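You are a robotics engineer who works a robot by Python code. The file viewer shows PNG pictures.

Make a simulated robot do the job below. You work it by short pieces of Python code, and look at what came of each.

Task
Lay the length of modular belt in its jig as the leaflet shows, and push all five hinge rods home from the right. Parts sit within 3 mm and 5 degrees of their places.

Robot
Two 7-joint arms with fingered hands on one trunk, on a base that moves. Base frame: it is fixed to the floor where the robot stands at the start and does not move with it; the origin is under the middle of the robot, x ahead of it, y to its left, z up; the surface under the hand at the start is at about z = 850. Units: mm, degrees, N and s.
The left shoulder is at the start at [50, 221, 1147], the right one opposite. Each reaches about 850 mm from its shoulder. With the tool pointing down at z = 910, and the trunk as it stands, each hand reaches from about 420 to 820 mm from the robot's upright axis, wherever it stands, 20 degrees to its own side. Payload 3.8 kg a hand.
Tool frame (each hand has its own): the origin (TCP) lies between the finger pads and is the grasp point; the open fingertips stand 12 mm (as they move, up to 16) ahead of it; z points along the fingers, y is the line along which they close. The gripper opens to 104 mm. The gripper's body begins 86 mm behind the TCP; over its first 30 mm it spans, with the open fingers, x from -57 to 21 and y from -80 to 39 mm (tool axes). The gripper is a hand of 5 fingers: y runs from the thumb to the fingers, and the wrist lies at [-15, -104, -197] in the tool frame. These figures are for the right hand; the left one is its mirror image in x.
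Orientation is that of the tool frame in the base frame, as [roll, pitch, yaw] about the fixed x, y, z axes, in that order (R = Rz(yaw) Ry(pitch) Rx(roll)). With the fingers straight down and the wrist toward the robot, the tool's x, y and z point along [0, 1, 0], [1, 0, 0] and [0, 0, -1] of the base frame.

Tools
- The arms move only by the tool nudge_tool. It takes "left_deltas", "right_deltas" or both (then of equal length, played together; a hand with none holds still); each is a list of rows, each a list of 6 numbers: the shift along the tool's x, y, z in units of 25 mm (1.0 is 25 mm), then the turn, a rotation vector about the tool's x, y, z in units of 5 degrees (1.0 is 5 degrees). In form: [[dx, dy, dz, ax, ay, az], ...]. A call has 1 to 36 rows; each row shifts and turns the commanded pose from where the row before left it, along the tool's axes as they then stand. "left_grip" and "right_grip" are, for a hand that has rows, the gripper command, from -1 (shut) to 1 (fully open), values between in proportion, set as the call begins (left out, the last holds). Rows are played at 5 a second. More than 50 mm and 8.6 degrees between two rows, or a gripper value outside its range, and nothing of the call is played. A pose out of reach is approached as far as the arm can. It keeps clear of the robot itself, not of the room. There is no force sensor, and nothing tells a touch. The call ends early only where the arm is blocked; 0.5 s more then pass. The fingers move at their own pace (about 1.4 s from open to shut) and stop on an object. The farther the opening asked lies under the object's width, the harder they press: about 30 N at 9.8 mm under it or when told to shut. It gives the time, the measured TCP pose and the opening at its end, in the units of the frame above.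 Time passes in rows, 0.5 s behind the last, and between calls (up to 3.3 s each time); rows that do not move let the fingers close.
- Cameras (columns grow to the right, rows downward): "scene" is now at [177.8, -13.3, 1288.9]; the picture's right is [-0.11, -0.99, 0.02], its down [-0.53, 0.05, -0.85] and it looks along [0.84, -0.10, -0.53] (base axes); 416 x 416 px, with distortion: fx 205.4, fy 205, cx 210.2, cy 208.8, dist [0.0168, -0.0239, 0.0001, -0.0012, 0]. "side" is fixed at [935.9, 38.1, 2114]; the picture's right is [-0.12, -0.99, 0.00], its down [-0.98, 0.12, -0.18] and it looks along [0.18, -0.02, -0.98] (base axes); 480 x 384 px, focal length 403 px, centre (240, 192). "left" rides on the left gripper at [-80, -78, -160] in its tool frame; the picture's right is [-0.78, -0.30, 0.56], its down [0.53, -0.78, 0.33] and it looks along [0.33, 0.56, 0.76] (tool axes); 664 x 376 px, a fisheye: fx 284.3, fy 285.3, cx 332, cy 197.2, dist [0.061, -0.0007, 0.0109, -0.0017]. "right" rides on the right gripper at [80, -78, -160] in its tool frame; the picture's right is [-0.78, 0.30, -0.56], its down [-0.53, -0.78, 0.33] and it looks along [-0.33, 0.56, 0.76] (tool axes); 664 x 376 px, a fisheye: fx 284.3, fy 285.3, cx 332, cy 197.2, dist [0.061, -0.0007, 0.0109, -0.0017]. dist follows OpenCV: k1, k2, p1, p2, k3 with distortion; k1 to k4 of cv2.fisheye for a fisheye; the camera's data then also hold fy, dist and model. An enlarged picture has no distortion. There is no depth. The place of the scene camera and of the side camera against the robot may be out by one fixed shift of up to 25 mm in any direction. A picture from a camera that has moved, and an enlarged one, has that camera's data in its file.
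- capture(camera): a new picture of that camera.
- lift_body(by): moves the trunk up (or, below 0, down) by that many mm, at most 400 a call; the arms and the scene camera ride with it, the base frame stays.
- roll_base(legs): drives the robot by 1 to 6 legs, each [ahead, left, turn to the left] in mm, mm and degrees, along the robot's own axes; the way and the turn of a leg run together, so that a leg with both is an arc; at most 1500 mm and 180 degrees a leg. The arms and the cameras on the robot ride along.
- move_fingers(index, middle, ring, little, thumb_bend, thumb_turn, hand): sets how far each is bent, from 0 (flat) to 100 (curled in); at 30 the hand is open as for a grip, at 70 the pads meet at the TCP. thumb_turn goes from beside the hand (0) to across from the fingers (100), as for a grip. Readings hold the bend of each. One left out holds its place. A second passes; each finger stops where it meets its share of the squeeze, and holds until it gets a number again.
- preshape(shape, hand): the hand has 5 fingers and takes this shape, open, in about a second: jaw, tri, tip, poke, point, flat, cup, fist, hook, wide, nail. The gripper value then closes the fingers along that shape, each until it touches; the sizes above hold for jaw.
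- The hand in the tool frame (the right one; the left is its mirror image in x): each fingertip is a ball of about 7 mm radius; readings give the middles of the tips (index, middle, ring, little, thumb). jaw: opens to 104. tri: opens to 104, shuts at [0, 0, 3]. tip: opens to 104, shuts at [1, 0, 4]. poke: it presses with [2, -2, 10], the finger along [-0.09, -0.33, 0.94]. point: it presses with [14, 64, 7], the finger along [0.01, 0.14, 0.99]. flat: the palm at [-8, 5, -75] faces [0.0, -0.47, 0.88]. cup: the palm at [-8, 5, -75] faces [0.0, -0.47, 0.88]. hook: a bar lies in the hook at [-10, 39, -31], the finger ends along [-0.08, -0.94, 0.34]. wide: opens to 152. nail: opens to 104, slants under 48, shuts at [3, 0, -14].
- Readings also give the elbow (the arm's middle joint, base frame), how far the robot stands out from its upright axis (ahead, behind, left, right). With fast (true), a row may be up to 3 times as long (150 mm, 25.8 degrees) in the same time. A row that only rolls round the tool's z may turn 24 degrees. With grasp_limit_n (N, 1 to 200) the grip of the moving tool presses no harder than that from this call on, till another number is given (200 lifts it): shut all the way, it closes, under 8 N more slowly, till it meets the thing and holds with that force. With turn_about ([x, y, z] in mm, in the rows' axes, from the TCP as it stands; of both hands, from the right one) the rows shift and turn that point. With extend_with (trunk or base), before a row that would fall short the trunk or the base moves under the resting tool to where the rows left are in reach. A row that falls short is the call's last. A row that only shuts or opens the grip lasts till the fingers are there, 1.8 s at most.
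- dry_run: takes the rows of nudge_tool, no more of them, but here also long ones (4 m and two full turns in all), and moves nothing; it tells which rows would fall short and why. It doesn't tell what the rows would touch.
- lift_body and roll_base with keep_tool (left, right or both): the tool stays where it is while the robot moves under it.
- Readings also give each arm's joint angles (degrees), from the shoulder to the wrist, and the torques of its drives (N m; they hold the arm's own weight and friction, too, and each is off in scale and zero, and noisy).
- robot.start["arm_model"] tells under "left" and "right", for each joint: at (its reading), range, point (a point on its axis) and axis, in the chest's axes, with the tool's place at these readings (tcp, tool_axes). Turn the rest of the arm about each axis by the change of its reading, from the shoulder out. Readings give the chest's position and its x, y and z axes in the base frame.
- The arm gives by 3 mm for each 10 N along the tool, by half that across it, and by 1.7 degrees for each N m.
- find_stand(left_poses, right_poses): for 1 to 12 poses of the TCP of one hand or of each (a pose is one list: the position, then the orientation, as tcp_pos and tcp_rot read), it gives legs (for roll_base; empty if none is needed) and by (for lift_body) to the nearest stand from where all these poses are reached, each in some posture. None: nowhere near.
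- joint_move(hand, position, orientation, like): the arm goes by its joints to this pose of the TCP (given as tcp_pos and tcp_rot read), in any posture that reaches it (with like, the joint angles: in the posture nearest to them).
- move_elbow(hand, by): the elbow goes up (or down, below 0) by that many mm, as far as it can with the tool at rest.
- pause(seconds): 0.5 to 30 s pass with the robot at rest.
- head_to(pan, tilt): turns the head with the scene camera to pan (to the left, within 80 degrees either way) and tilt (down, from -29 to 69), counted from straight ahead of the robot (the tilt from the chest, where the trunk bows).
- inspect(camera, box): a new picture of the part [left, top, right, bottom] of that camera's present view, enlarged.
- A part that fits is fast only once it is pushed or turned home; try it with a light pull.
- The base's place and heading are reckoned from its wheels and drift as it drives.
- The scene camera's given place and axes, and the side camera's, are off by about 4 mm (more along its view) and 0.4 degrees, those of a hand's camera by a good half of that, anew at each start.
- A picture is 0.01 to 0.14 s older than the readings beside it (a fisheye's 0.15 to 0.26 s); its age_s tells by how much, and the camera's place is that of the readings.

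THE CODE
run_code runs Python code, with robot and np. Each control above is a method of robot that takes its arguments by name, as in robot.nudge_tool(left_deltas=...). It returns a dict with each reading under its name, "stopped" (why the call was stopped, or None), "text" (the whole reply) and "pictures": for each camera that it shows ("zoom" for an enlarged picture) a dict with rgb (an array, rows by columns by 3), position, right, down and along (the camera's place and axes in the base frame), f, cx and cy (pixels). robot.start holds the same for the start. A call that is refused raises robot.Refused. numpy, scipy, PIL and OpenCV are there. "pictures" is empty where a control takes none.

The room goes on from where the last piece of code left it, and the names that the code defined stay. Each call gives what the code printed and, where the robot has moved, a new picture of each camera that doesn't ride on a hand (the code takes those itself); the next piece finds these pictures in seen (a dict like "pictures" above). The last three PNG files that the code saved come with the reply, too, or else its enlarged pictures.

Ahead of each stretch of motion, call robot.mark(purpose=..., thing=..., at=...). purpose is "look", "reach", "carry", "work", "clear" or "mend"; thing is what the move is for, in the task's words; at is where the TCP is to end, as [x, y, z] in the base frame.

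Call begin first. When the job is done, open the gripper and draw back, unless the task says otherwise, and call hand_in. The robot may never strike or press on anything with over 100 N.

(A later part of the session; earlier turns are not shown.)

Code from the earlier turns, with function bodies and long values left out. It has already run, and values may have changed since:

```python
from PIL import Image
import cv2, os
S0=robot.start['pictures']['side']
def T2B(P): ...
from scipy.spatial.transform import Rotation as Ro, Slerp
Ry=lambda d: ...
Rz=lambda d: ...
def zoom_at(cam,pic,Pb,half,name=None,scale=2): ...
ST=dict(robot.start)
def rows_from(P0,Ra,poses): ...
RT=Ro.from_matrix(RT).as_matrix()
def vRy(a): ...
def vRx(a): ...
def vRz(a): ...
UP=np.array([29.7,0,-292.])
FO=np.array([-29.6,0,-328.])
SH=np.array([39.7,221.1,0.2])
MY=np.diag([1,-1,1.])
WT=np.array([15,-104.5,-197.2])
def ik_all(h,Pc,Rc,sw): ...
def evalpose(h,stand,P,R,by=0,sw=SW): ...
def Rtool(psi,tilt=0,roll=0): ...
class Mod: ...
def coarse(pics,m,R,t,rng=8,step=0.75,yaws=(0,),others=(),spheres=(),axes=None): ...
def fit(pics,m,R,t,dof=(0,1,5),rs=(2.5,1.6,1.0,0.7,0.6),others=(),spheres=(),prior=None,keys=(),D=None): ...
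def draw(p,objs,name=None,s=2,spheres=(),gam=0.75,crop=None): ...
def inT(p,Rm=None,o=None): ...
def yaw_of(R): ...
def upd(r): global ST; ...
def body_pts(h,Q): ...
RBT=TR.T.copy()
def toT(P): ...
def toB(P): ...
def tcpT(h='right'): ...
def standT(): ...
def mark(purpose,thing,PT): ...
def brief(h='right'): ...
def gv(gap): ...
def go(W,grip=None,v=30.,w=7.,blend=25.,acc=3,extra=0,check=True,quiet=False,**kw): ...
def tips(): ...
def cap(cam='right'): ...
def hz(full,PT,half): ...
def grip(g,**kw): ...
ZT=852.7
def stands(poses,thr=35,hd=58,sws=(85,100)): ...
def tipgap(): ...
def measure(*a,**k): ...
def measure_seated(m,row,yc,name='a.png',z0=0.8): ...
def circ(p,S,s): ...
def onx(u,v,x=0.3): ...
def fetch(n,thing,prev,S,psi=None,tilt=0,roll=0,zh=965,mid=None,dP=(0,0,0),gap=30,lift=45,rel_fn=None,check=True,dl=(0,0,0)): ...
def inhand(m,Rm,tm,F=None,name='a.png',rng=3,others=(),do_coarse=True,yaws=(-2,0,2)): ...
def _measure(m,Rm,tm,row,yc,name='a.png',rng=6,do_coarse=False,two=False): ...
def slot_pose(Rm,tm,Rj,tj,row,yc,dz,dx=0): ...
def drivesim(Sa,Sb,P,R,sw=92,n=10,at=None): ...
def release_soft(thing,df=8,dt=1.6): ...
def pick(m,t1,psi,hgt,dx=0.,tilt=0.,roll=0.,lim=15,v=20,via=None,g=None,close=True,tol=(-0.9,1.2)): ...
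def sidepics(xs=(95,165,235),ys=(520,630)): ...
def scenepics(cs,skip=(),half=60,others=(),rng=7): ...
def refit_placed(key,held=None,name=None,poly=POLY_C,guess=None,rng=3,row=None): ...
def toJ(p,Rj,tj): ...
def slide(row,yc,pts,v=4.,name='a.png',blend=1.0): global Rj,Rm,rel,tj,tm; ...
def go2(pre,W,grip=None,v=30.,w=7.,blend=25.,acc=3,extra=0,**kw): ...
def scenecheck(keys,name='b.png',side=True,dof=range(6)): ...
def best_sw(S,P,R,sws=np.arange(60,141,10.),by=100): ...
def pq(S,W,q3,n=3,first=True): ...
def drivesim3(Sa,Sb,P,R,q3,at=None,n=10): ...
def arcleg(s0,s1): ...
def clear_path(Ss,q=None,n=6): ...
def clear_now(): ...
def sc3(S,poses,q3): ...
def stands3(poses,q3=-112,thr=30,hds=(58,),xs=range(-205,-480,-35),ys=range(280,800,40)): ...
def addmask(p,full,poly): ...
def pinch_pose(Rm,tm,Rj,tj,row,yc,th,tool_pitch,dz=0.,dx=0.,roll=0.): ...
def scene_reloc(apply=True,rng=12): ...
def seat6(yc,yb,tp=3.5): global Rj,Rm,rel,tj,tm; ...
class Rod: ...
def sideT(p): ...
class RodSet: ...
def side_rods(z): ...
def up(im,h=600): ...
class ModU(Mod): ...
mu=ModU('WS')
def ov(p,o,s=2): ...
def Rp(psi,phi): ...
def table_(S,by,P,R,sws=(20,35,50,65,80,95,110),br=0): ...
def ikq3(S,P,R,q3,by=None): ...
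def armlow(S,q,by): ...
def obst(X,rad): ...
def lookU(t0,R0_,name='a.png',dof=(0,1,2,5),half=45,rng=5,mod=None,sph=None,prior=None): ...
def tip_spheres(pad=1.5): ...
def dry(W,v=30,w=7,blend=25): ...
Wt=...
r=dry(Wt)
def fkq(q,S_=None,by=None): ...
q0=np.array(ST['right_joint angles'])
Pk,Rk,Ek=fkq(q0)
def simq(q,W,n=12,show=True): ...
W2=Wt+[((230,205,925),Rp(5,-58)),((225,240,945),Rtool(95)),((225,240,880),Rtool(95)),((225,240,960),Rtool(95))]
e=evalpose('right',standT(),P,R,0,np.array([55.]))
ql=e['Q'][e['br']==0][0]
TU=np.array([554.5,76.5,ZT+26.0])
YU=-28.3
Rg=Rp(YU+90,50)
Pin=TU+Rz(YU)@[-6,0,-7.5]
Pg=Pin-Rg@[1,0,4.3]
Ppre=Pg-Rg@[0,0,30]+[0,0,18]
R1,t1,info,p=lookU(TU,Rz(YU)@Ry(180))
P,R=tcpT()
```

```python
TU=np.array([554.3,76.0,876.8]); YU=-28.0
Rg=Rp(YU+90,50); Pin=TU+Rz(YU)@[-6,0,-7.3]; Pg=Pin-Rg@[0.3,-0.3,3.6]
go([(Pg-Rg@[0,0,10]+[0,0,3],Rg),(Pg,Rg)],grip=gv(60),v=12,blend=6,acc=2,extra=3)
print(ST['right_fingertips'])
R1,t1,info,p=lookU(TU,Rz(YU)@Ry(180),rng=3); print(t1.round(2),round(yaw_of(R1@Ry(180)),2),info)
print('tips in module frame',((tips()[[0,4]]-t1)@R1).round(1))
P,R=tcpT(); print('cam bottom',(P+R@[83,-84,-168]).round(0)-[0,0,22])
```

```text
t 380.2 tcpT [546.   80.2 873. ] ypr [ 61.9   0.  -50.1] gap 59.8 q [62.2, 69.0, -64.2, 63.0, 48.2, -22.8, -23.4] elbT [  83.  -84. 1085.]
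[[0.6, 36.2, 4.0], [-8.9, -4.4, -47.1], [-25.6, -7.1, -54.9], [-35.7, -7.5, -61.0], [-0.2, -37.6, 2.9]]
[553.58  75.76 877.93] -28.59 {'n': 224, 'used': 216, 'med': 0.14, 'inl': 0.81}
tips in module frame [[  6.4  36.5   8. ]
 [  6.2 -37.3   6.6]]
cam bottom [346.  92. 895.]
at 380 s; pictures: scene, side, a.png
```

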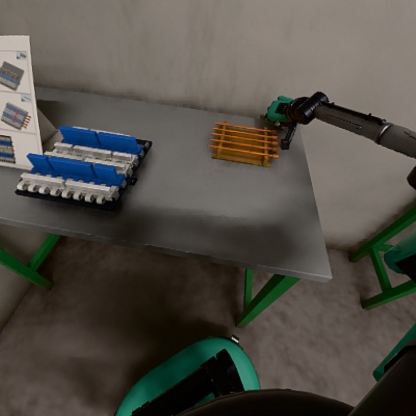

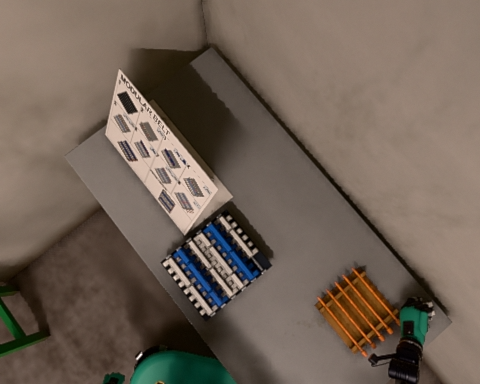

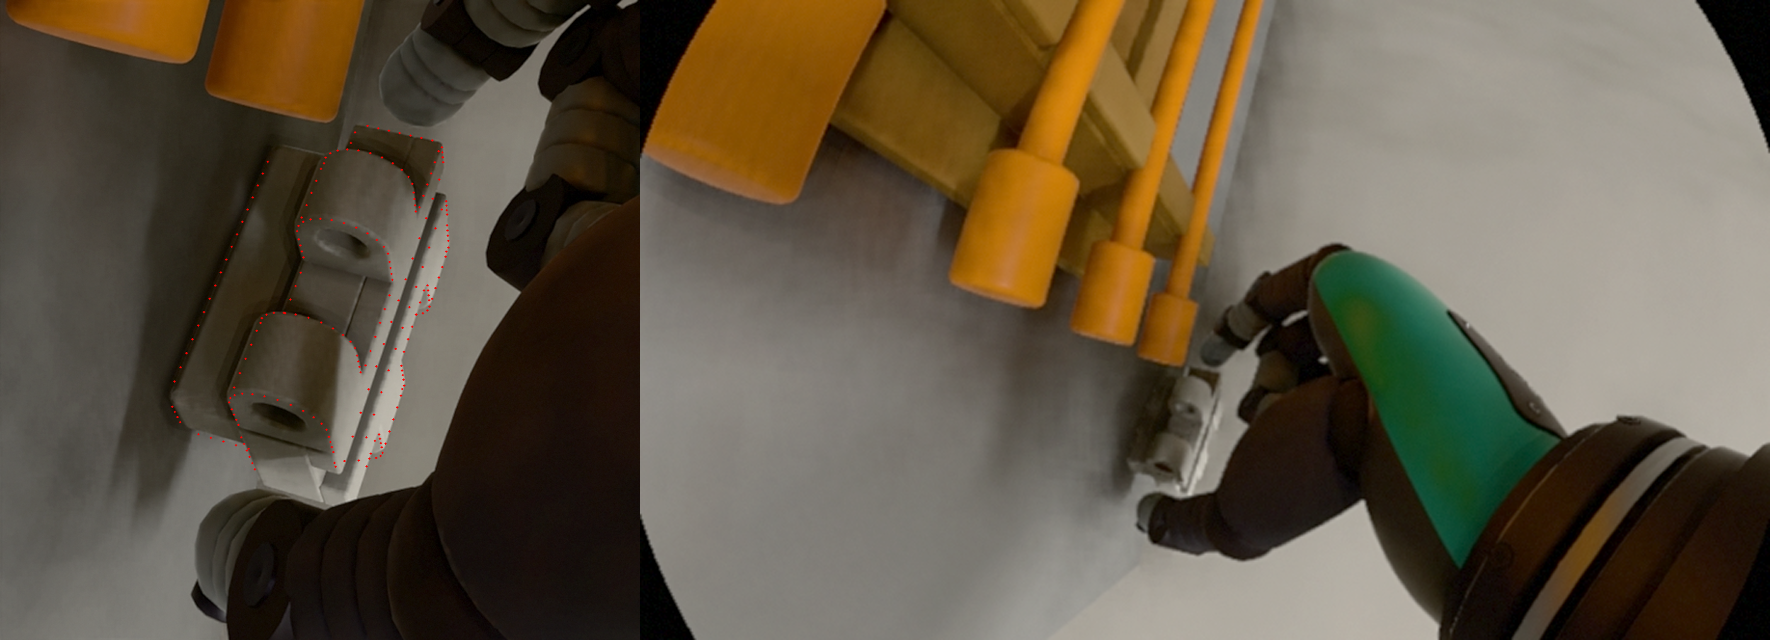

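```python
grip(-1,grasp_limit_n=12); brief()
R1,t1,info,p=lookU(t1,R1,rng=2,dof=range(6),prior=(.1,.1,.1,.03,.03,.03)); print(t1.round(2),Ro.from_matrix(R1@Ry(180)).as_euler('ZYX',degrees=True).round(1),info)
print('tips in module frame',((tips()[[0,4]]-t1)@R1).round(1))
P,R=tcpT(); RmU,tmU=R.T@R1,R.T@(t1-P)
```

```text
gap 44.1 [[-0.4, 28.6, 4.4], [-8.4, -4.3, -50.1]] [0.1, -31.0, 3.0] [53.0, 95.0, 96.0, 98.0, 52.0, 100.0] t 381.3
t 381.3 tcpT [545.9  80.1 873.1] ypr [ 61.8   0.  -50.1] gap 44.1 q [62.2, 69.0, -64.2, 63.1, 48.2, -22.8, -23.3] elbT [  83.  -84. 1085.]
[553.86  74.28 877.51] [-27.5  -0.4   0.2] {'n': 184, 'used': 179, 'med': 0.115, 'inl': 0.82}
tips in module frame [[  5.8  30.    7.1]
 [  7.9 -29.6   6.2]]
at 381 s; pictures: scene, side, a.png
```

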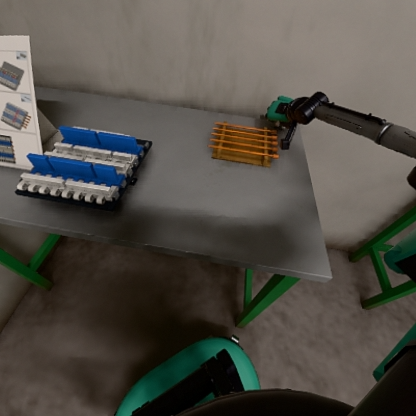

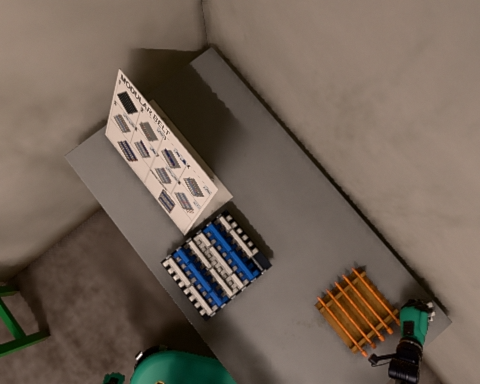

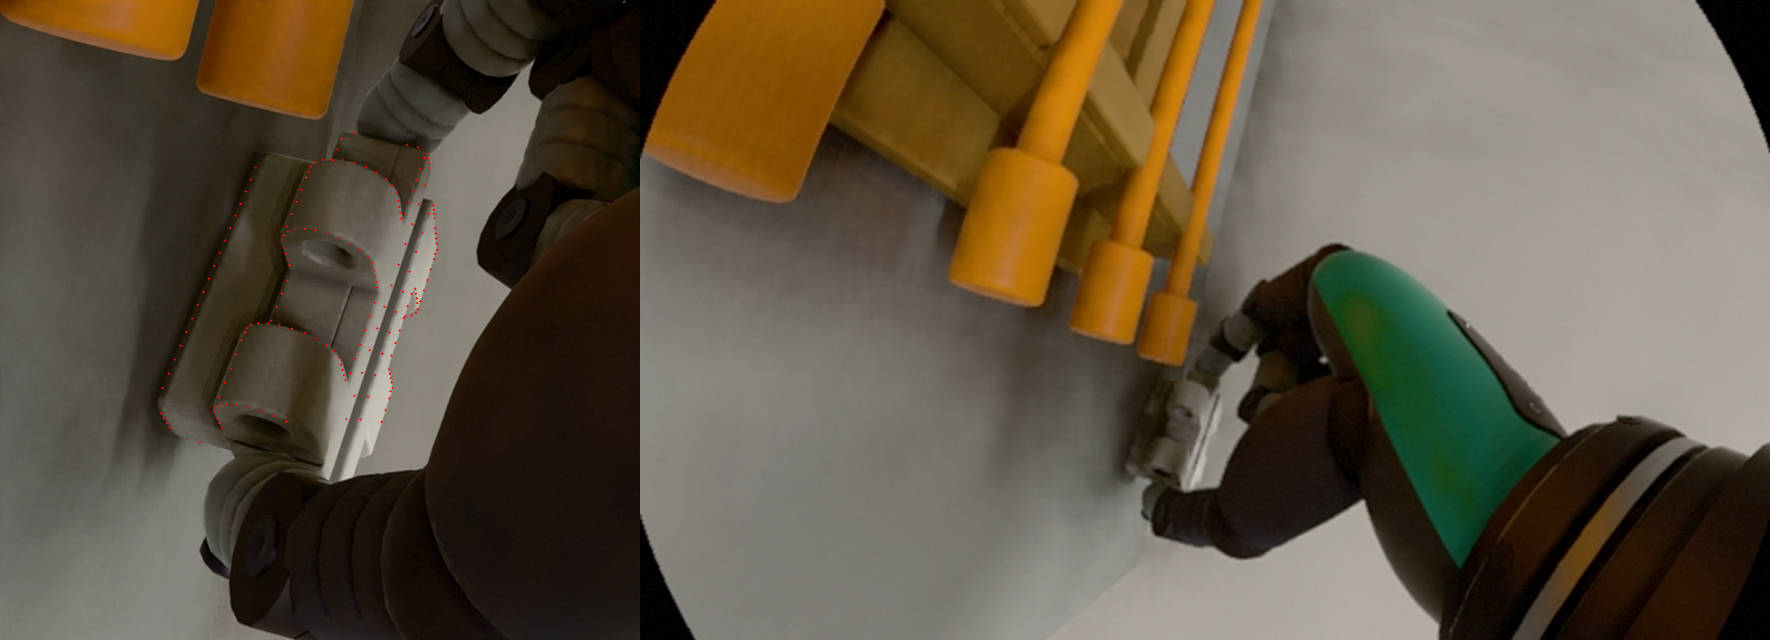

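```python
def ikall(P_,R_,sw,br=0):
    cp=toT(ST['chest position']); cr=RBT@np.array(ST['chest axes']).T
    Q=ik_all('right',cr.T@(np.array(P_,float)-cp),cr.T@R_,np.array([float(sw)])); return None if Q is None else Q.reshape(-1,7)[br]
def bodyT(q):
    pts,rad,E,W=body_pts('right',q[None]); cp=toT(ST['chest position']); cr=RBT@np.array(ST['chest axes']).T
    return pts[0]@cr.T+cp,rad
def jsim(qa,qb,n=8):
    for f in np.linspace(0,1,n+1):
        q=qa+(qb-qa)*f; P_,R_,E_=fkq(q); X,rad=bodyT(q); z=R_[:,2]
        print('  ',P_.round(0),'toolz',z.round(2),'E',E_.round(0),'hand',np.round(obst(X[17:],rad[17:])),'arm',np.round(obst(X[:17],rad[:17])))
Pl=Pg+[-30,22,72]; Rl=Rp(60,44)
qa=simq(np.array(ST['right_joint angles']),[(Pl,Rl)])
for spot,pr,sw in (((230,280),10,52),((235,300),15,55),((220,270),25,50)):
    qb=ikall([*spot,935],Rp(pr,-60),sw); print(spot,pr,qb.round(0)); jsim(qa,qb)
    simq(qb,[((*spot,885),Rp(pr,-64)),((spot[0]+8,spot[1]-50,915),Rp(pr,-60))])
    X,rad=bodyT(ikall([*spot,885],Rp(pr,-64),sw)); print('   at release: hand',np.round(obst(X[17:],rad[17:])),'arm',np.round(obst(X[:17],rad[:17])))
```

```text
[517. 102. 944.] [ 68.  74. -61.  74.  55. -38. -24.] E [  77. -101. 1112.] max step 1 min|q6| 24 max q2 74
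(230, 280) 10 [-14.  48.  19. 121.  64. -37.  58.]
   [517. 102. 944.] toolz [ 0.6  -0.35 -0.72] E [  77. -101. 1112.] hand [116.  82. 327.] arm [179. 145. 336.]
   [475. 177. 915.] toolz [ 0.52 -0.17 -0.84] E [  77.  -95. 1090.] hand [ 90.  56. 269.] arm [163. 131. 294.]
   [426. 237. 895.] toolz [ 0.39  0.01 -0.92] E [  72.  -92. 1066.] hand [ 71.  37. 218.] arm [150. 127. 266.]
   [377. 281. 884.] toolz [ 0.24  0.19 -0.95] E [  61.  -92. 1042.] hand [ 59.  25. 175.] arm [140. 123. 250.]
   [331. 309. 883.] toolz [ 0.1   0.36 -0.93] E [  46.  -97. 1019.] hand [ 56.  30. 153.] arm [122. 123. 246.]
   [294. 321. 890.] toolz [-0.03  0.52 -0.86] E [  25. -106.  998.] hand [ 60.  30. 150.] arm [106. 130. 253.]
   [265. 319. 903.] toolz [-0.12  0.65 -0.75] E [  -1. -119.  981.] hand [ 61.  33. 163.] arm [ 97. 141. 268.]
   [245. 305. 918.] toolz [-0.16  0.77 -0.62] E [ -30. -134.  970.] hand [ 60.  46. 188.] arm [ 94. 157. 291.]
   [230. 280. 935.] toolz [-0.15  0.85 -0.5 ] E [ -63. -151.  966.] hand [ 63.  64. 221.] arm [100. 176. 318.]
   [230. 280. 885.] [-15.  45.  13. 115.  72. -27.  46.] E [ -78. -148.  955.] max step 1 min|q6| 27 max q2 48
   [238. 230. 915.] [-24.  48.  27. 118.  80. -34.  43.] E [ -87. -174.  980.] max step 1 min|q6| 28 max q2 48
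   at release: hand [  7.  45. 222.] arm [ 66. 143. 315.]
(235, 300) 15 [ -7.  53.  12. 116.  73. -36.  52.]
   [517. 102. 944.] toolz [ 0.6  -0.35 -0.72] E [  77. -101. 1112.] hand [116.  82. 327.] arm [179. 145. 336.]
   [478. 170. 917.] toolz [ 0.51 -0.18 -0.84] E [  77.  -96. 1093.] hand [ 92.  58. 275.] arm [166. 134. 300.]
   [434. 225. 898.] toolz [ 0.39 -0.   -0.92] E [  72.  -94. 1072.] hand [ 74.  40. 231.] arm [154. 129. 275.]
   [388. 268. 887.] toolz [ 0.25  0.17 -0.95] E [  64.  -95. 1051.] hand [ 63.  29. 190.] arm [146. 125. 260.]
   [345. 298. 886.] toolz [ 0.1   0.34 -0.94] E [  51.  -99. 1031.] hand [ 60.  27. 164.] arm [133. 122. 254.]
   [307. 316. 891.] toolz [-0.03  0.49 -0.87] E [  35. -106. 1012.] hand [ 62.  32. 155.] arm [118. 125. 258.]
   [276. 321. 903.] toolz [-0.14  0.63 -0.76] E [  15. -117.  996.] hand [ 62.  30. 160.] arm [108. 133. 269.]
   [253. 315. 918.] toolz [-0.2   0.74 -0.64] E [  -9. -129.  984.] hand [ 61.  39. 175.] arm [103. 144. 286.]
   [235. 300. 935.] toolz [-0.22  0.84 -0.5 ] E [ -36. -144.  977.] hand [ 63.  55. 199.] arm [105. 159. 308.]
   [235. 300. 885.] [ -8.  48.   8. 110.  81. -29.  38.] E [ -53. -136.  957.] max step 1 min|q6| 29 max q2 52
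   [243. 250. 915.] [-17.  51.  22. 114.  86. -35.  36.] E [ -62. -163.  981.] max step 1 min|q6| 30 max q2 51
   at release: hand [  7.  33. 200.] arm [ 67. 122. 304.]
(220, 270) 25 [ -9.  48.  20. 113.  92. -47.  29.]
   [517. 102. 944.] toolz [ 0.6  -0.35 -0.72] E [  77. -101. 1112.] hand [116.  82. 327.] arm [179. 145. 336.]
   [475. 172. 915.] toolz [ 0.5  -0.18 -0.85] E [  77.  -94. 1091.] hand [ 92.  58. 276.] arm [170. 138. 300.]
   [427. 228. 895.] toolz [ 0.35 -0.   -0.94] E [  73.  -91. 1069.] hand [ 74.  40. 227.] arm [163. 137. 276.]
   [378. 270. 884.] toolz [ 0.19  0.17 -0.97] E [  64.  -91. 1046.] hand [ 63.  29. 186.] arm [144. 128. 264.]
   [332. 297. 883.] toolz [ 0.02  0.33 -0.94] E [  50.  -94. 1023.] hand [ 60.  29. 163.] arm [126. 123. 264.]
   [293. 309. 890.] toolz [-0.14  0.47 -0.87] E [  31. -102. 1002.] hand [ 63.  30. 158.] arm [113. 122. 273.]
   [262. 307. 902.] toolz [-0.25  0.6  -0.76] E [   8. -112.  985.] hand [ 61.  29. 169.] arm [104. 125. 292.]
   [238. 294. 918.] toolz [-0.33  0.7  -0.63] E [ -19. -126.  972.] hand [ 60.  40. 192.] arm [101. 133. 319.]
   [220. 270. 935.] toolz [-0.37  0.78 -0.5 ] E [ -50. -142.  965.] hand [ 63.  56. 223.] arm [107. 148. 352.]
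   [220. 270. 885.] [ -8.  42.  17. 106.  96. -46.  17.] E [ -69. -125.  939.] max step 1 min|q6| 46 max q2 48
   [228. 220. 915.] [-14.  45.  28. 109.  99. -52.  18.] E [ -74. -150.  959.] max step 1 min|q6| 46 max q2 45
   at release: hand [  7.  35. 224.] arm [ 67. 108. 347.]
at 381 s; pictures: none, as the robot has not moved
```

```python
Pm,Rmid=np.array([330,235,975.]),Rp(42,5)
qa=simq(np.array(ST['right_joint angles']),[(Pl,Rl),(Pm,Rmid)])
for spot,pr,sw in (((220,275),20,50),):
    qb=ikall([*spot,945],Rp(pr,-60),sw); print(spot,pr,qb.round(0)); jsim(qa,qb)
```

```text
[517. 102. 944.] [ 68.  74. -61.  74.  55. -38. -24.] E [  77. -101. 1112.] max step 1 min|q6| 24 max q2 74
   [330. 235. 975.] [ 71.  76. -56. 102.  68. -66.  21.] E [  75. -107. 1123.] max step 4 min|q6| 41 max q2 76
(220, 275) 20 [-11.  48.  21. 117.  83. -44.  39.]
   [330. 235. 975.] toolz [ 0.06 -0.06 -1.  ] E [  75. -107. 1123.] hand [165. 133. 217.] arm [222. 256. 305.]
   [299. 278. 963.] toolz [-0.02  0.05 -1.  ] E [  77.  -99. 1102.] hand [151. 123. 178.] arm [199. 244. 287.]
   [269. 311. 954.] toolz [-0.11  0.18 -0.98] E [  74.  -94. 1078.] hand [140. 109. 152.] arm [175. 231. 274.]
   [242. 333. 949.] toolz [-0.2   0.3  -0.93] E [  66.  -93. 1053.] hand [128. 100. 137.] arm [152. 218. 268.]
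   [223. 345. 947.] toolz [-0.28  0.42 -0.86] E [  52.  -96. 1028.] hand [117.  95. 132.] arm [131. 205. 269.]
   [211. 345. 948.] toolz [-0.34  0.53 -0.78] E [  32. -104. 1005.] hand [106.  90. 138.] arm [116. 191. 276.]
   [208. 333. 948.] toolz [-0.36  0.64 -0.68] E [   7. -115.  986.] hand [ 95.  84. 154.] arm [109. 179. 291.]
   [212. 310. 947.] toolz [-0.35  0.73 -0.58] E [ -22. -129.  972.] hand [ 84.  76. 183.] arm [108. 169. 314.]
   [220. 275. 945.] toolz [-0.3   0.81 -0.5 ] E [ -56. -146.  965.] hand [ 73.  68. 222.] arm [109. 166. 343.]
at 381 s; pictures: none, as the robot has not moved
```

```python
mark('mend','short white belt module (turn it over)',(220,275,885))
P,R=tcpT()
go([(P+[0,0,22],R),(Pl,Rl),(Pm,Rmid)],v=24,w=5,blend=22,acc=3,extra=1)
print(ST['right_finger_gap'])
P,R=tcpT(); R1,t1,info,p=lookU(R@tmU+P,R@RmU,rng=2,dof=range(6),prior=(.1,.1,.1,.03,.03,.03))
print('slip',np.degrees(Ro.from_matrix(RmU.T@R.T@R1).as_rotvec()).round(1),(R.T@(t1-P)-tmU).round(1),info)
print('tips in module frame',((tips()[[0,4]]-t1)@R1).round(1))
```

```text
t 384.9 tcpT [329.9 234.5 975.8] ypr [42.3  0.2 -4.8] gap 43.1 q [72.5, 76.0, -56.9, 101.4, 68.6, -66.2, 20.8] elbT [  75. -108. 1121.]
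43.1
slip [ 0.2  0.8 -0.2] [ 0.6  0.1 -1. ] {'n': 190, 'used': 188, 'med': 0.118, 'inl': 0.92}
tips in module frame [[  4.5  30.    7.2]
 [  6.7 -29.6   6.6]]
at 385 s; pictures: scene, side, a.png
```

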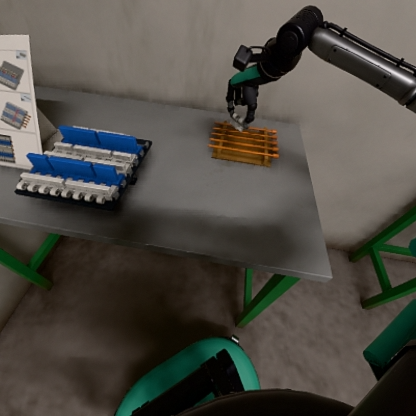

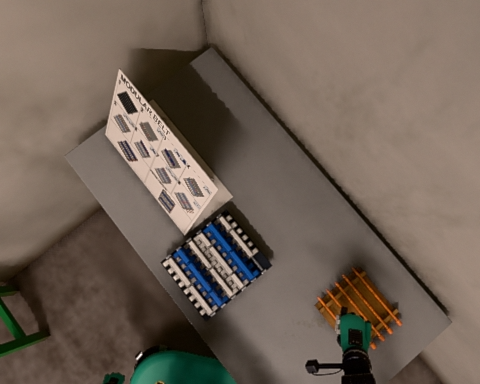

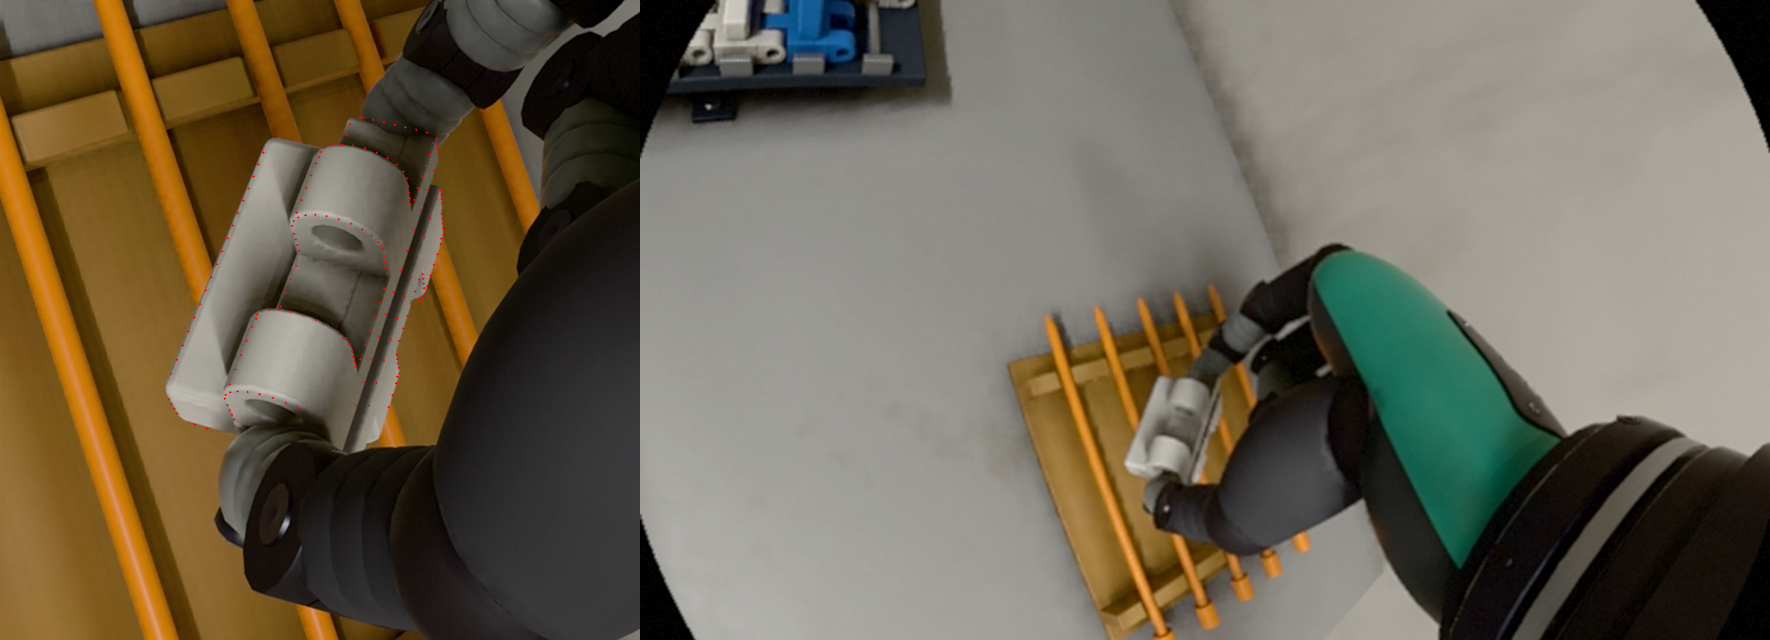

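```python
RmU,tmU=R.T@R1,R.T@(t1-P)
def jmove(P_,R_,like):
    e=Ro.from_matrix(RBT.T@R_).as_euler('xyz',degrees=True)
    r=upd(robot.joint_move(hand='right',position=[float(x) for x in toB(P_)],orientation=[float(x) for x in e],like=[float(x) for x in like])); print(r.get('stopped')); brief(); return r
jmove([220,275,935],Rp(20,-62),ikall([220,275,935],Rp(20,-62),52))
print(ST['right_finger_gap'])
P,R=tcpT(); R1,t1,info,p=lookU(R@tmU+P,R@RmU,rng=2,dof=range(6),prior=(.1,.1,.1,.03,.03,.03))
print('slip',np.degrees(Ro.from_matrix(RmU.T@R.T@R1).as_rotvec()).round(1),(R.T@(t1-P)-tmU).round(1),info)
print('module up axis',R1[:,2].round(3),'tilt from upright',np.degrees(np.arccos(R1[2,2])).round(1))
Fs=cap('scene'); o=np.array([-11.5,-4.8,8.3]); p1=hz(Fs,P+[0,-35,0]+o,90)
im=(255*(p1['rgb']/255.)**0.55).astype(np.uint8); im=cv2.resize(im,None,fx=2.5,fy=2.5,interpolation=cv2.INTER_CUBIC); Image.fromarray(im).save('b.png')
```

```text
None
t 388.0 tcpT [220.6 275.3 935.6] ypr [20.   0.2 62.1] gap 43.1 q [-12.6, 49.3, 20.0, 116.0, 87.6, -39.9, 35.9] elbT [ -58. -150.  968.]
43.1
slip [ 0.2 -0.2 -0.4] [ 0.4 -0.  -0.4] {'n': 187, 'used': 168, 'med': 0.125, 'inl': 0.77}
module up axis [-0.32  0.87  0.38] tilt from upright 67.6
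at 388 s; pictures: scene, side, a.png, b.png
```

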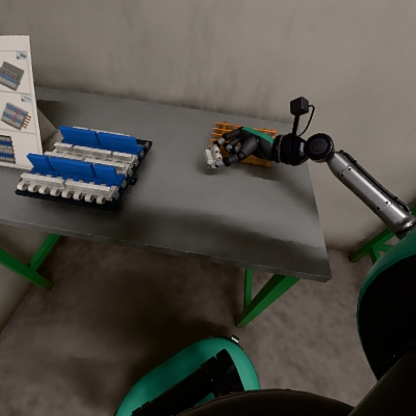

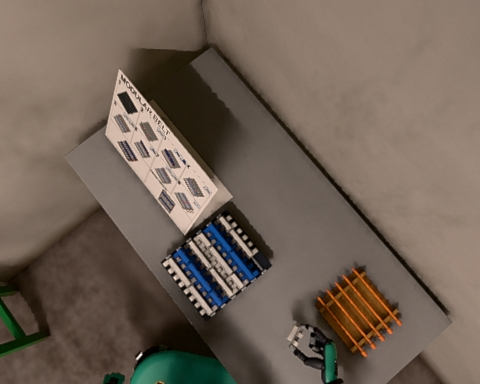

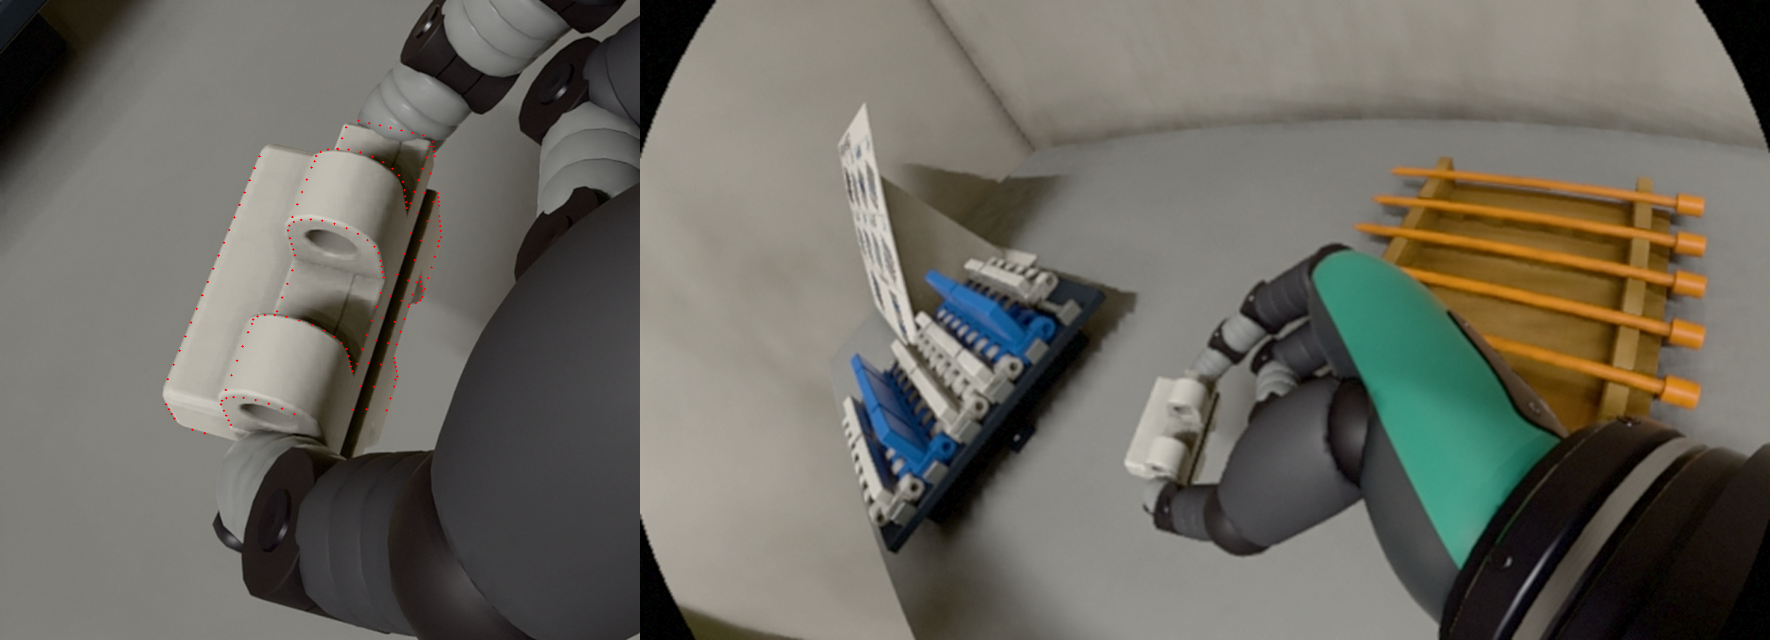

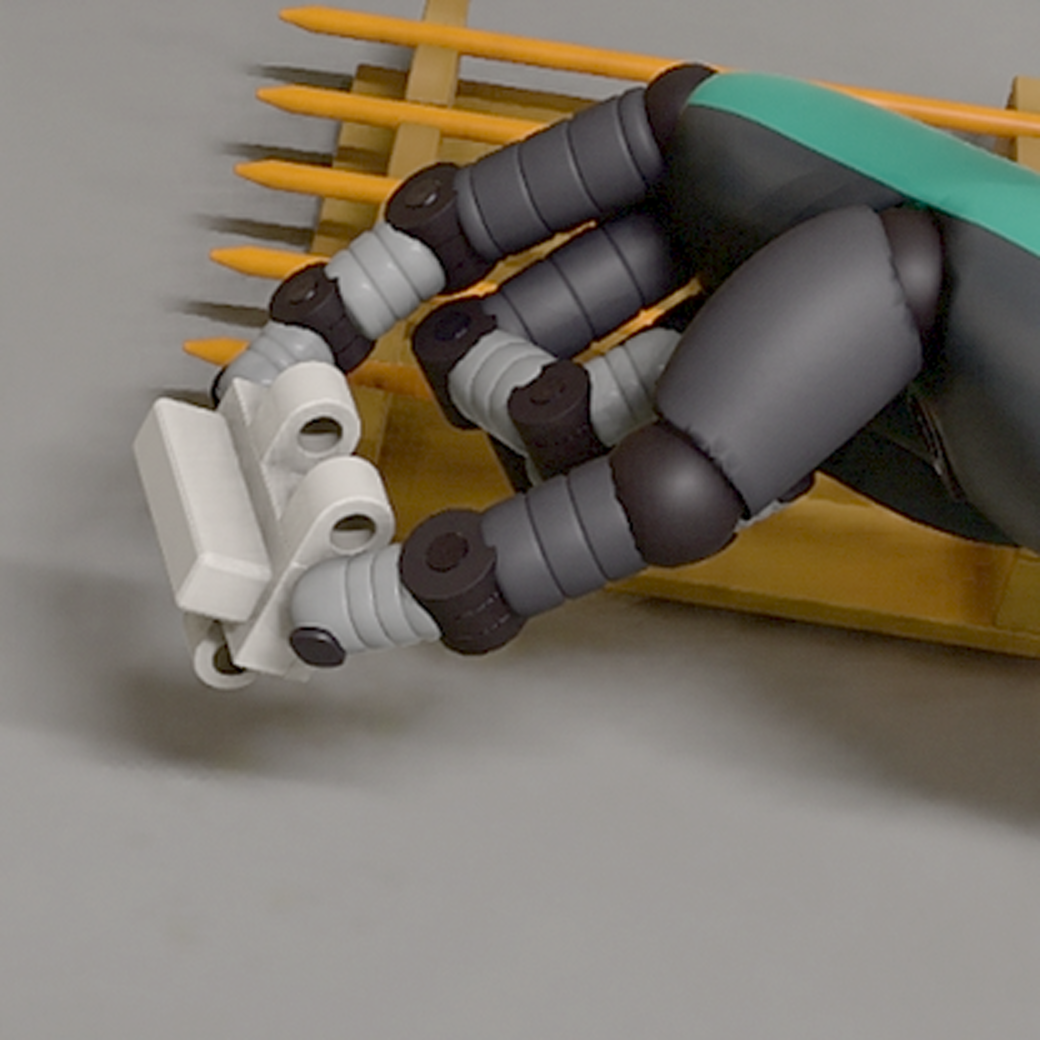

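```python
RmU,tmU=R.T@R1,R.T@(t1-P)
def lowest(R_,t_):
    z=[(R_@[sx*19.45,y+s*5.55,6.5]+t_)[2]-6.5 for sx,y in mu.kn() for s in (-1,1)]; return min(z),np.round(sorted(z)[:4],1)
Rr=Rp(20,-63.5); zl,zz=lowest(Rr@RmU,Rr@tmU); print(zl,zz)
Pr=np.array([220,275,ZT-zl+0.8]); print(Pr)
go([(Pr+[0,0,8],Rr),(Pr,Rr)],v=14,blend=6,acc=3,extra=2)
P,R=tcpT(); R1,t1,info,p=lookU(R@tmU+P,R@RmU,rng=2,dof=range(6),prior=(.1,.1,.1,.03,.03,.03))
print('slip',np.degrees(Ro.from_matrix(RmU.T@R.T@R1).as_rotvec()).round(1),(R.T@(t1-P)-tmU).round(1),info,'lowest',lowest(R1,t1))
print('tilt from upright',np.degrees(np.arccos(R1[2,2])).round(1),ST['right_fingertips'])
Fs=cap('scene'); p1=hz(Fs,P+[0,-35,0]+o,90)
im=(255*(p1['rgb']/255.)**0.55).astype(np.uint8); im=cv2.resize(im,None,fx=2.5,fy=2.5,interpolation=cv2.INTER_CUBIC); Image.fromarray(im).save('b.png')
```

```text
-31.115940879820776 [-31.1 -30.9 -30.6 -30.4]
[220.   275.   884.62]
t 389.9 tcpT [218.  276.5 884.6] ypr [20.2 -0.  63.2] gap 43.1 q [-11.8, 44.1, 15.5, 110.6, 90.6, -37.7, 25.1] elbT [ -72. -139.  948.]
slip [-0.1 -0.3  0.6] [ 0.5 -0.7 -1. ] {'n': 190, 'used': 182, 'med': 0.092, 'inl': 0.79} lowest (np.float64(854.3360925720506), array([854.3, 854.5, 854.6, 854.7]))
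tilt from upright 66.9 [[-0.4, 28.6, 4.4], [-8.8, -1.8, -57.2], [-24.7, -4.3, -66.2], [-37.0, -4.9, -70.6], [0.1, -31.0, 3.0]]
at 390 s; pictures: scene, side, a.png, b.png
```

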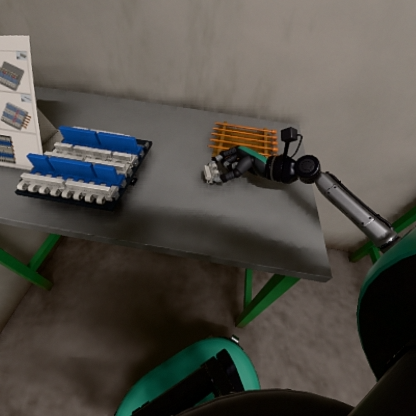

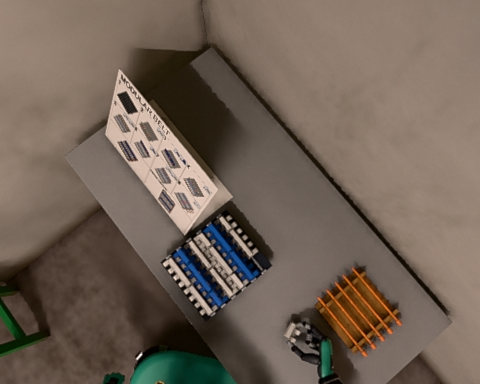

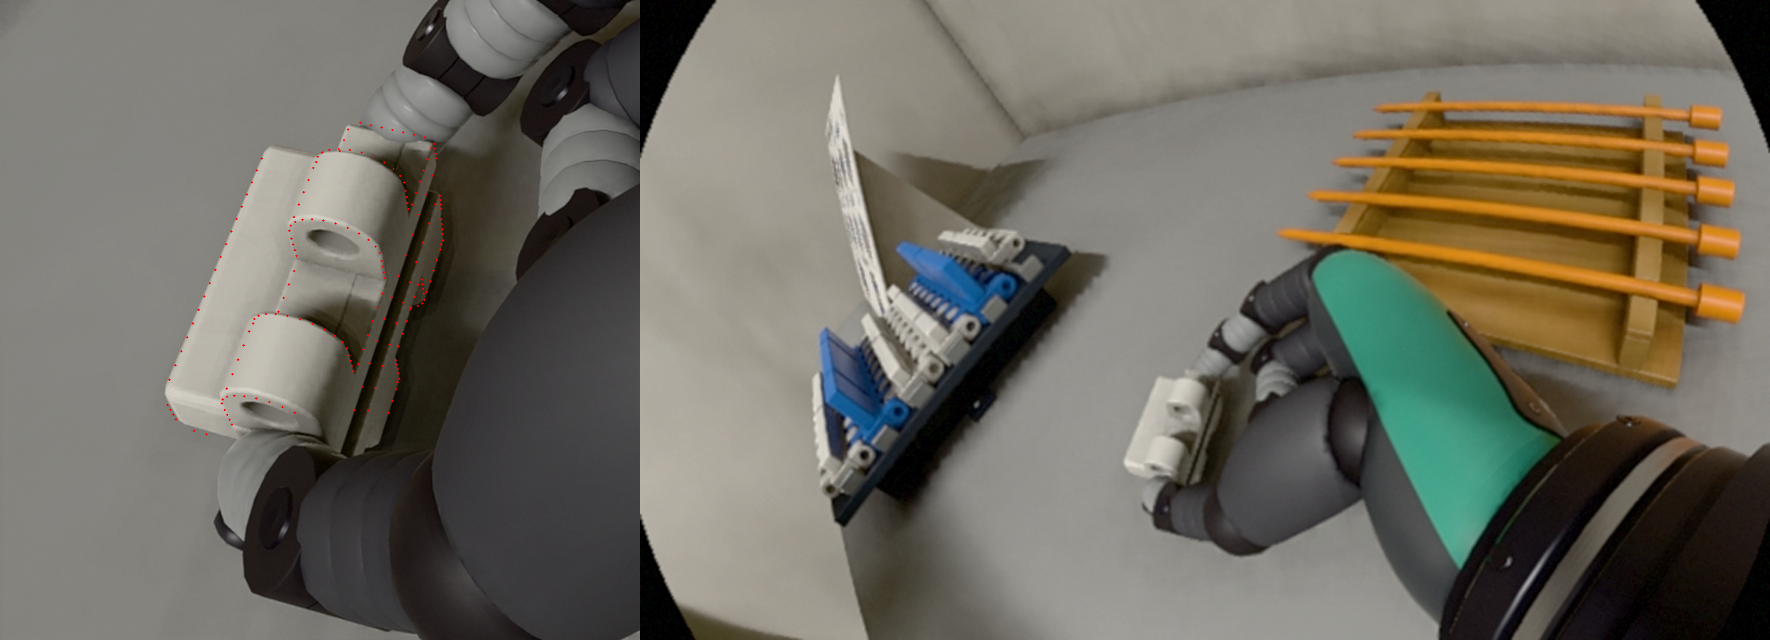

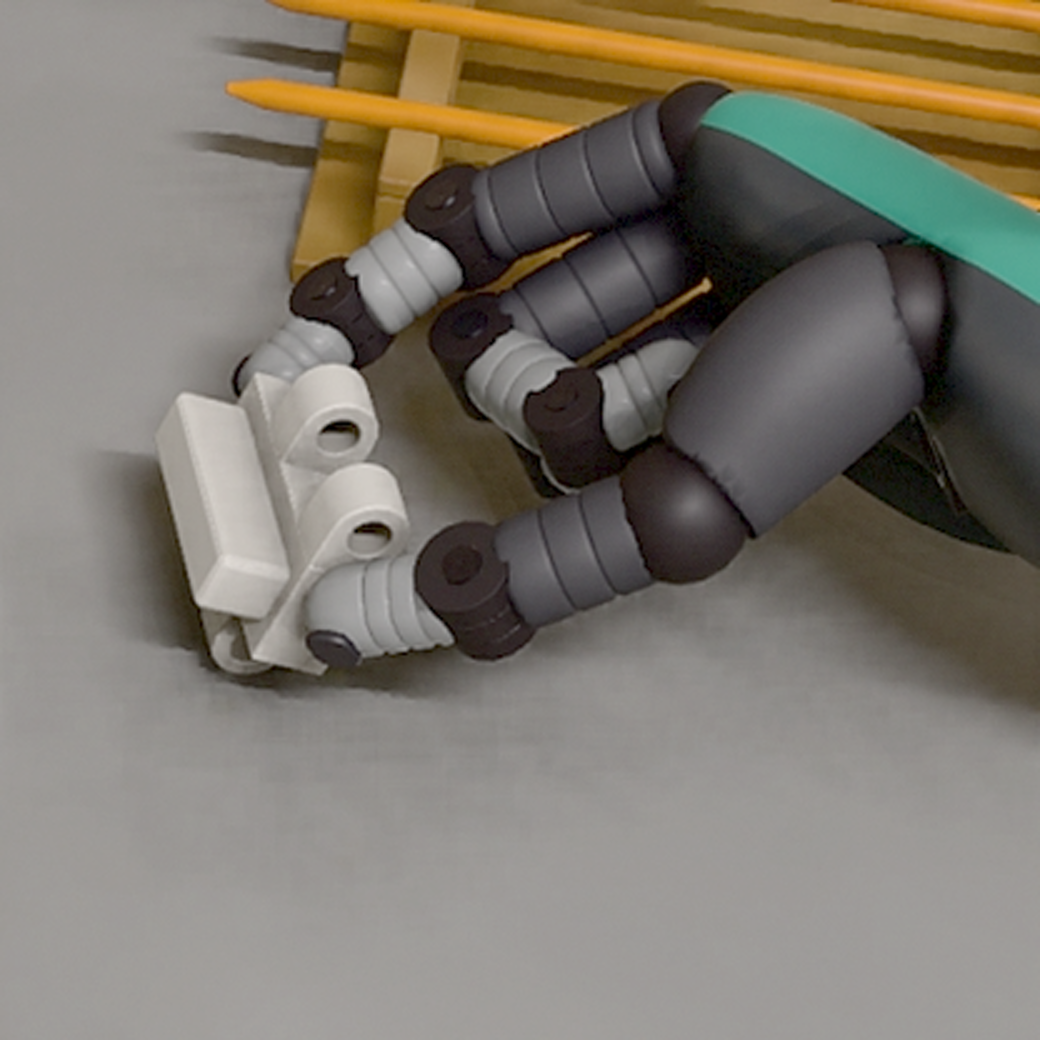

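```python
grip(gv(70)); brief()
F=cap(); Fs=cap('scene'); P,R=tcpT(); p1=hz(Fs,P+[0,-25,-10]+o,80); p2=hz(F,P+[5,-15,-18],60)
g=lambda p:up((255*(p['rgb']/255.)**0.6).astype(np.uint8),800)
Image.fromarray(np.hstack([g(p1),g(p2)])).save('a.png')
```

```text
gap 71.6 [[-0.1, 42.4, 3.8], [-8.4, -3.7, -47.5]] [0.5, -42.5, 3.3] [43.0, 93.0, 96.0, 97.0, 42.0, 100.0] t 391.4
t 391.4 tcpT [218.1 276.5 884.8] ypr [20.2 -0.  63.1] gap 71.6 q [-11.8, 44.1, 15.5, 110.6, 90.5, -37.8, 25.1] elbT [ -72. -139.  948.]
at 391 s; pictures: scene, side, a.png
```

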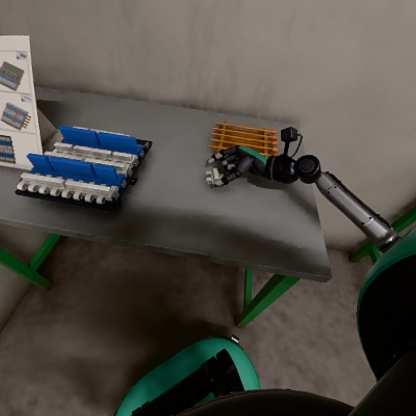

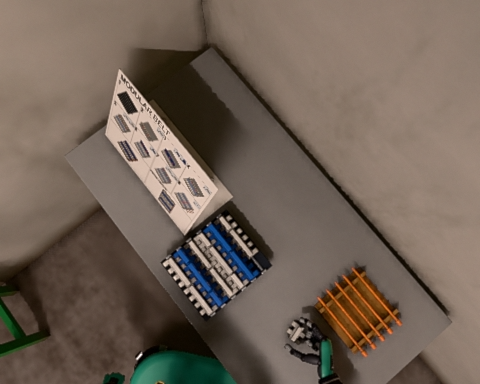

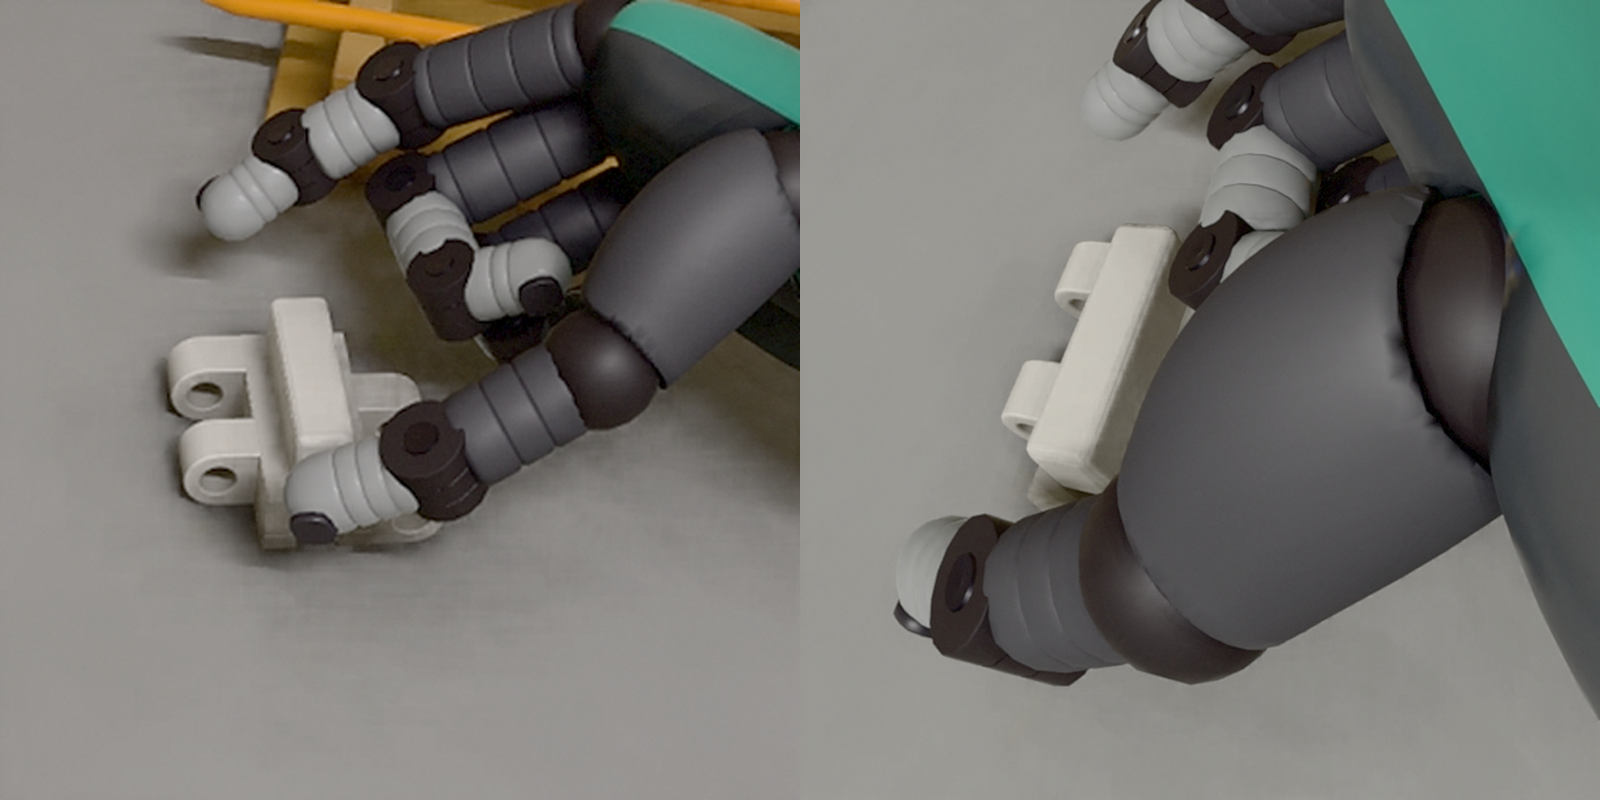

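```python
m=Mod('WS'); sph=tip_spheres()
pS=sideT(inT(zoom_at('side',S0,T2B([220,265,ZT+15]),32))); ims=[]
for nm,p,oo in (('hand',p2,np.zeros(3)),('scene',p1,o),('side',pS,np.zeros(3))):
    sp=[(c+oo,r) for c,r in sph]
    Ra,ta=coarse([p],m,Rz(110),np.array([219,266,ZT])+oo,rng=12,step=1,yaws=range(-10,11,2),spheres=sp)
    Ra,ta,info=fit([p],m,Ra,ta,dof=(0,1,5),rs=(3,2,1.4,1,.7),spheres=sp); print(nm,(ta-oo).round(1),round(yaw_of(Ra),1),info); ims.append(up(draw(p,[(m,Ra,ta)],None,1.5,spheres=sp),600))
    if nm=='hand': tM,yM=ta,yaw_of(Ra)
Image.fromarray(np.hstack(ims)).save('a.png')
for ps_ in (yM,yM-180):
    for z in (880,935): print(round(ps_),z); table_(standT(),100,[*tM[:2],z],Rtool(ps_),sws=(50,65,80,95,110))
print('r6R'); table_(standT(),100,(262,502,935),Rtool(0,4),sws=(50,65,80,95,110))
```

```text
hand [218.5 269.7 852.7] 105.7 {'n': 84, 'used': 76, 'med': 0.135, 'inl': 0.81}
scene [218.3 270.3 852.7] 105.7 {'n': 157, 'used': 156, 'med': 0.183, 'inl': 0.73}
side [222.7 272.2 852.7] 106.0 {'n': 204, 'used': 204, 'med': 0.208, 'inl': 0.75}
106 880
   sw 50.0 [ 25.  44. -17.  83.  79. -77. -62.] jm 38 ds 198 [  19.  -49. 1065.]
   sw 65.0 [ 32.  54. -33.  83.  91. -68. -61.] jm 47 ds 227 [  40.  -69. 1103.]
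   sw 80.0 [ 45.  61. -55.  83. 103. -58. -62.] jm 57 ds 246 [  59.  -77. 1146.]
   sw 95.0 [ 67.  65. -85.  83. 117. -49. -66.] jm 47 ds 255 [  75.  -74. 1191.]
   sw 110.0 [  91.   63. -117.   83.  134.  -42.  -74.] jm 30 ds 254 [  87.  -58. 1234.]
106 935
   sw 50.0 [ 28.  47. -16.  88.  81. -82. -56.] jm 33 ds 209 [  29.  -55. 1080.]
   sw 65.0 [ 35.  57. -31.  88.  92. -72. -55.] jm 43 ds 238 [  47.  -77. 1122.]
   sw 80.0 [ 51.  65. -56.  88. 104. -62. -57.] jm 53 ds 256 [  63.  -87. 1169.]
   sw 95.0 [ 78.  69. -91.  88. 118. -53. -61.] jm 46 ds 263 [  75.  -85. 1218.]
   sw 110.0 [ 104.   65. -126.   88.  134.  -45.  -69.] jm 21 ds 258 [  83.  -70. 1266.]
-74 880
   sw 50.0 [  45.   28.  -44.   77.   21. -123.  134.] jm -8 ds 150 [  37.   68. 1070.]
   sw 65.0 [  54.   34.  -60.   77.   38. -119.  143.] jm -4 ds 176 [  62.   58. 1105.]
   sw 80.0 [  66.   37.  -78.   77.   53. -113.  150.] jm 2 ds 193 [  82.   58. 1144.]
   sw 95.0 [  78.   38.  -97.   77.   66. -105.  155.] jm 10 ds 201 [  94.   66. 1186.]
   sw 110.0 [  90.   35. -116.   77.   79.  -97.  158.] jm 14 ds 200 [  98.   83. 1226.]
-74 935
   sw 50.0 [  49.   30.  -43.   82.   23. -130.  133.] jm -15 ds 161 [  49.   66. 1085.]
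   sw 65.0 [  58.   36.  -59.   82.   41. -125.  143.] jm -10 ds 187 [  73.   54. 1123.]
   sw 80.0 [  70.   40.  -78.   82.   56. -118.  150.] jm -3 ds 203 [  90.   50. 1167.]
   sw 95.0 [  84.   40.  -97.   82.   70. -110.  155.] jm 5 ds 209 [ 100.   56. 1213.]
   sw 110.0 [  97.   37. -116.   82.   82. -101.  157.] jm 14 ds 205 [ 101.   71. 1257.]
r6R
   sw 50.0 [ 65.   9. -52.  49.  18. -82.  70.] jm 32 ds 133 [  31.  189. 1135.]
   sw 65.0 [ 71.  12. -67.  49.  31. -80.  75.] jm 35 ds 144 [  45.  184. 1157.]
   sw 80.0 [ 78.  14. -82.  49.  43. -76.  80.] jm 37 ds 152 [  54.  182. 1181.]
   sw 95.0 [ 84.  14. -97.  49.  56. -72.  84.] jm 37 ds 156 [  58.  185. 1207.]
   sw 110.0 [  91.   12. -112.   49.   69.  -66.   87.] jm 35 ds 155 [  57.  193. 1232.]
at 391 s; pictures: a.png
```

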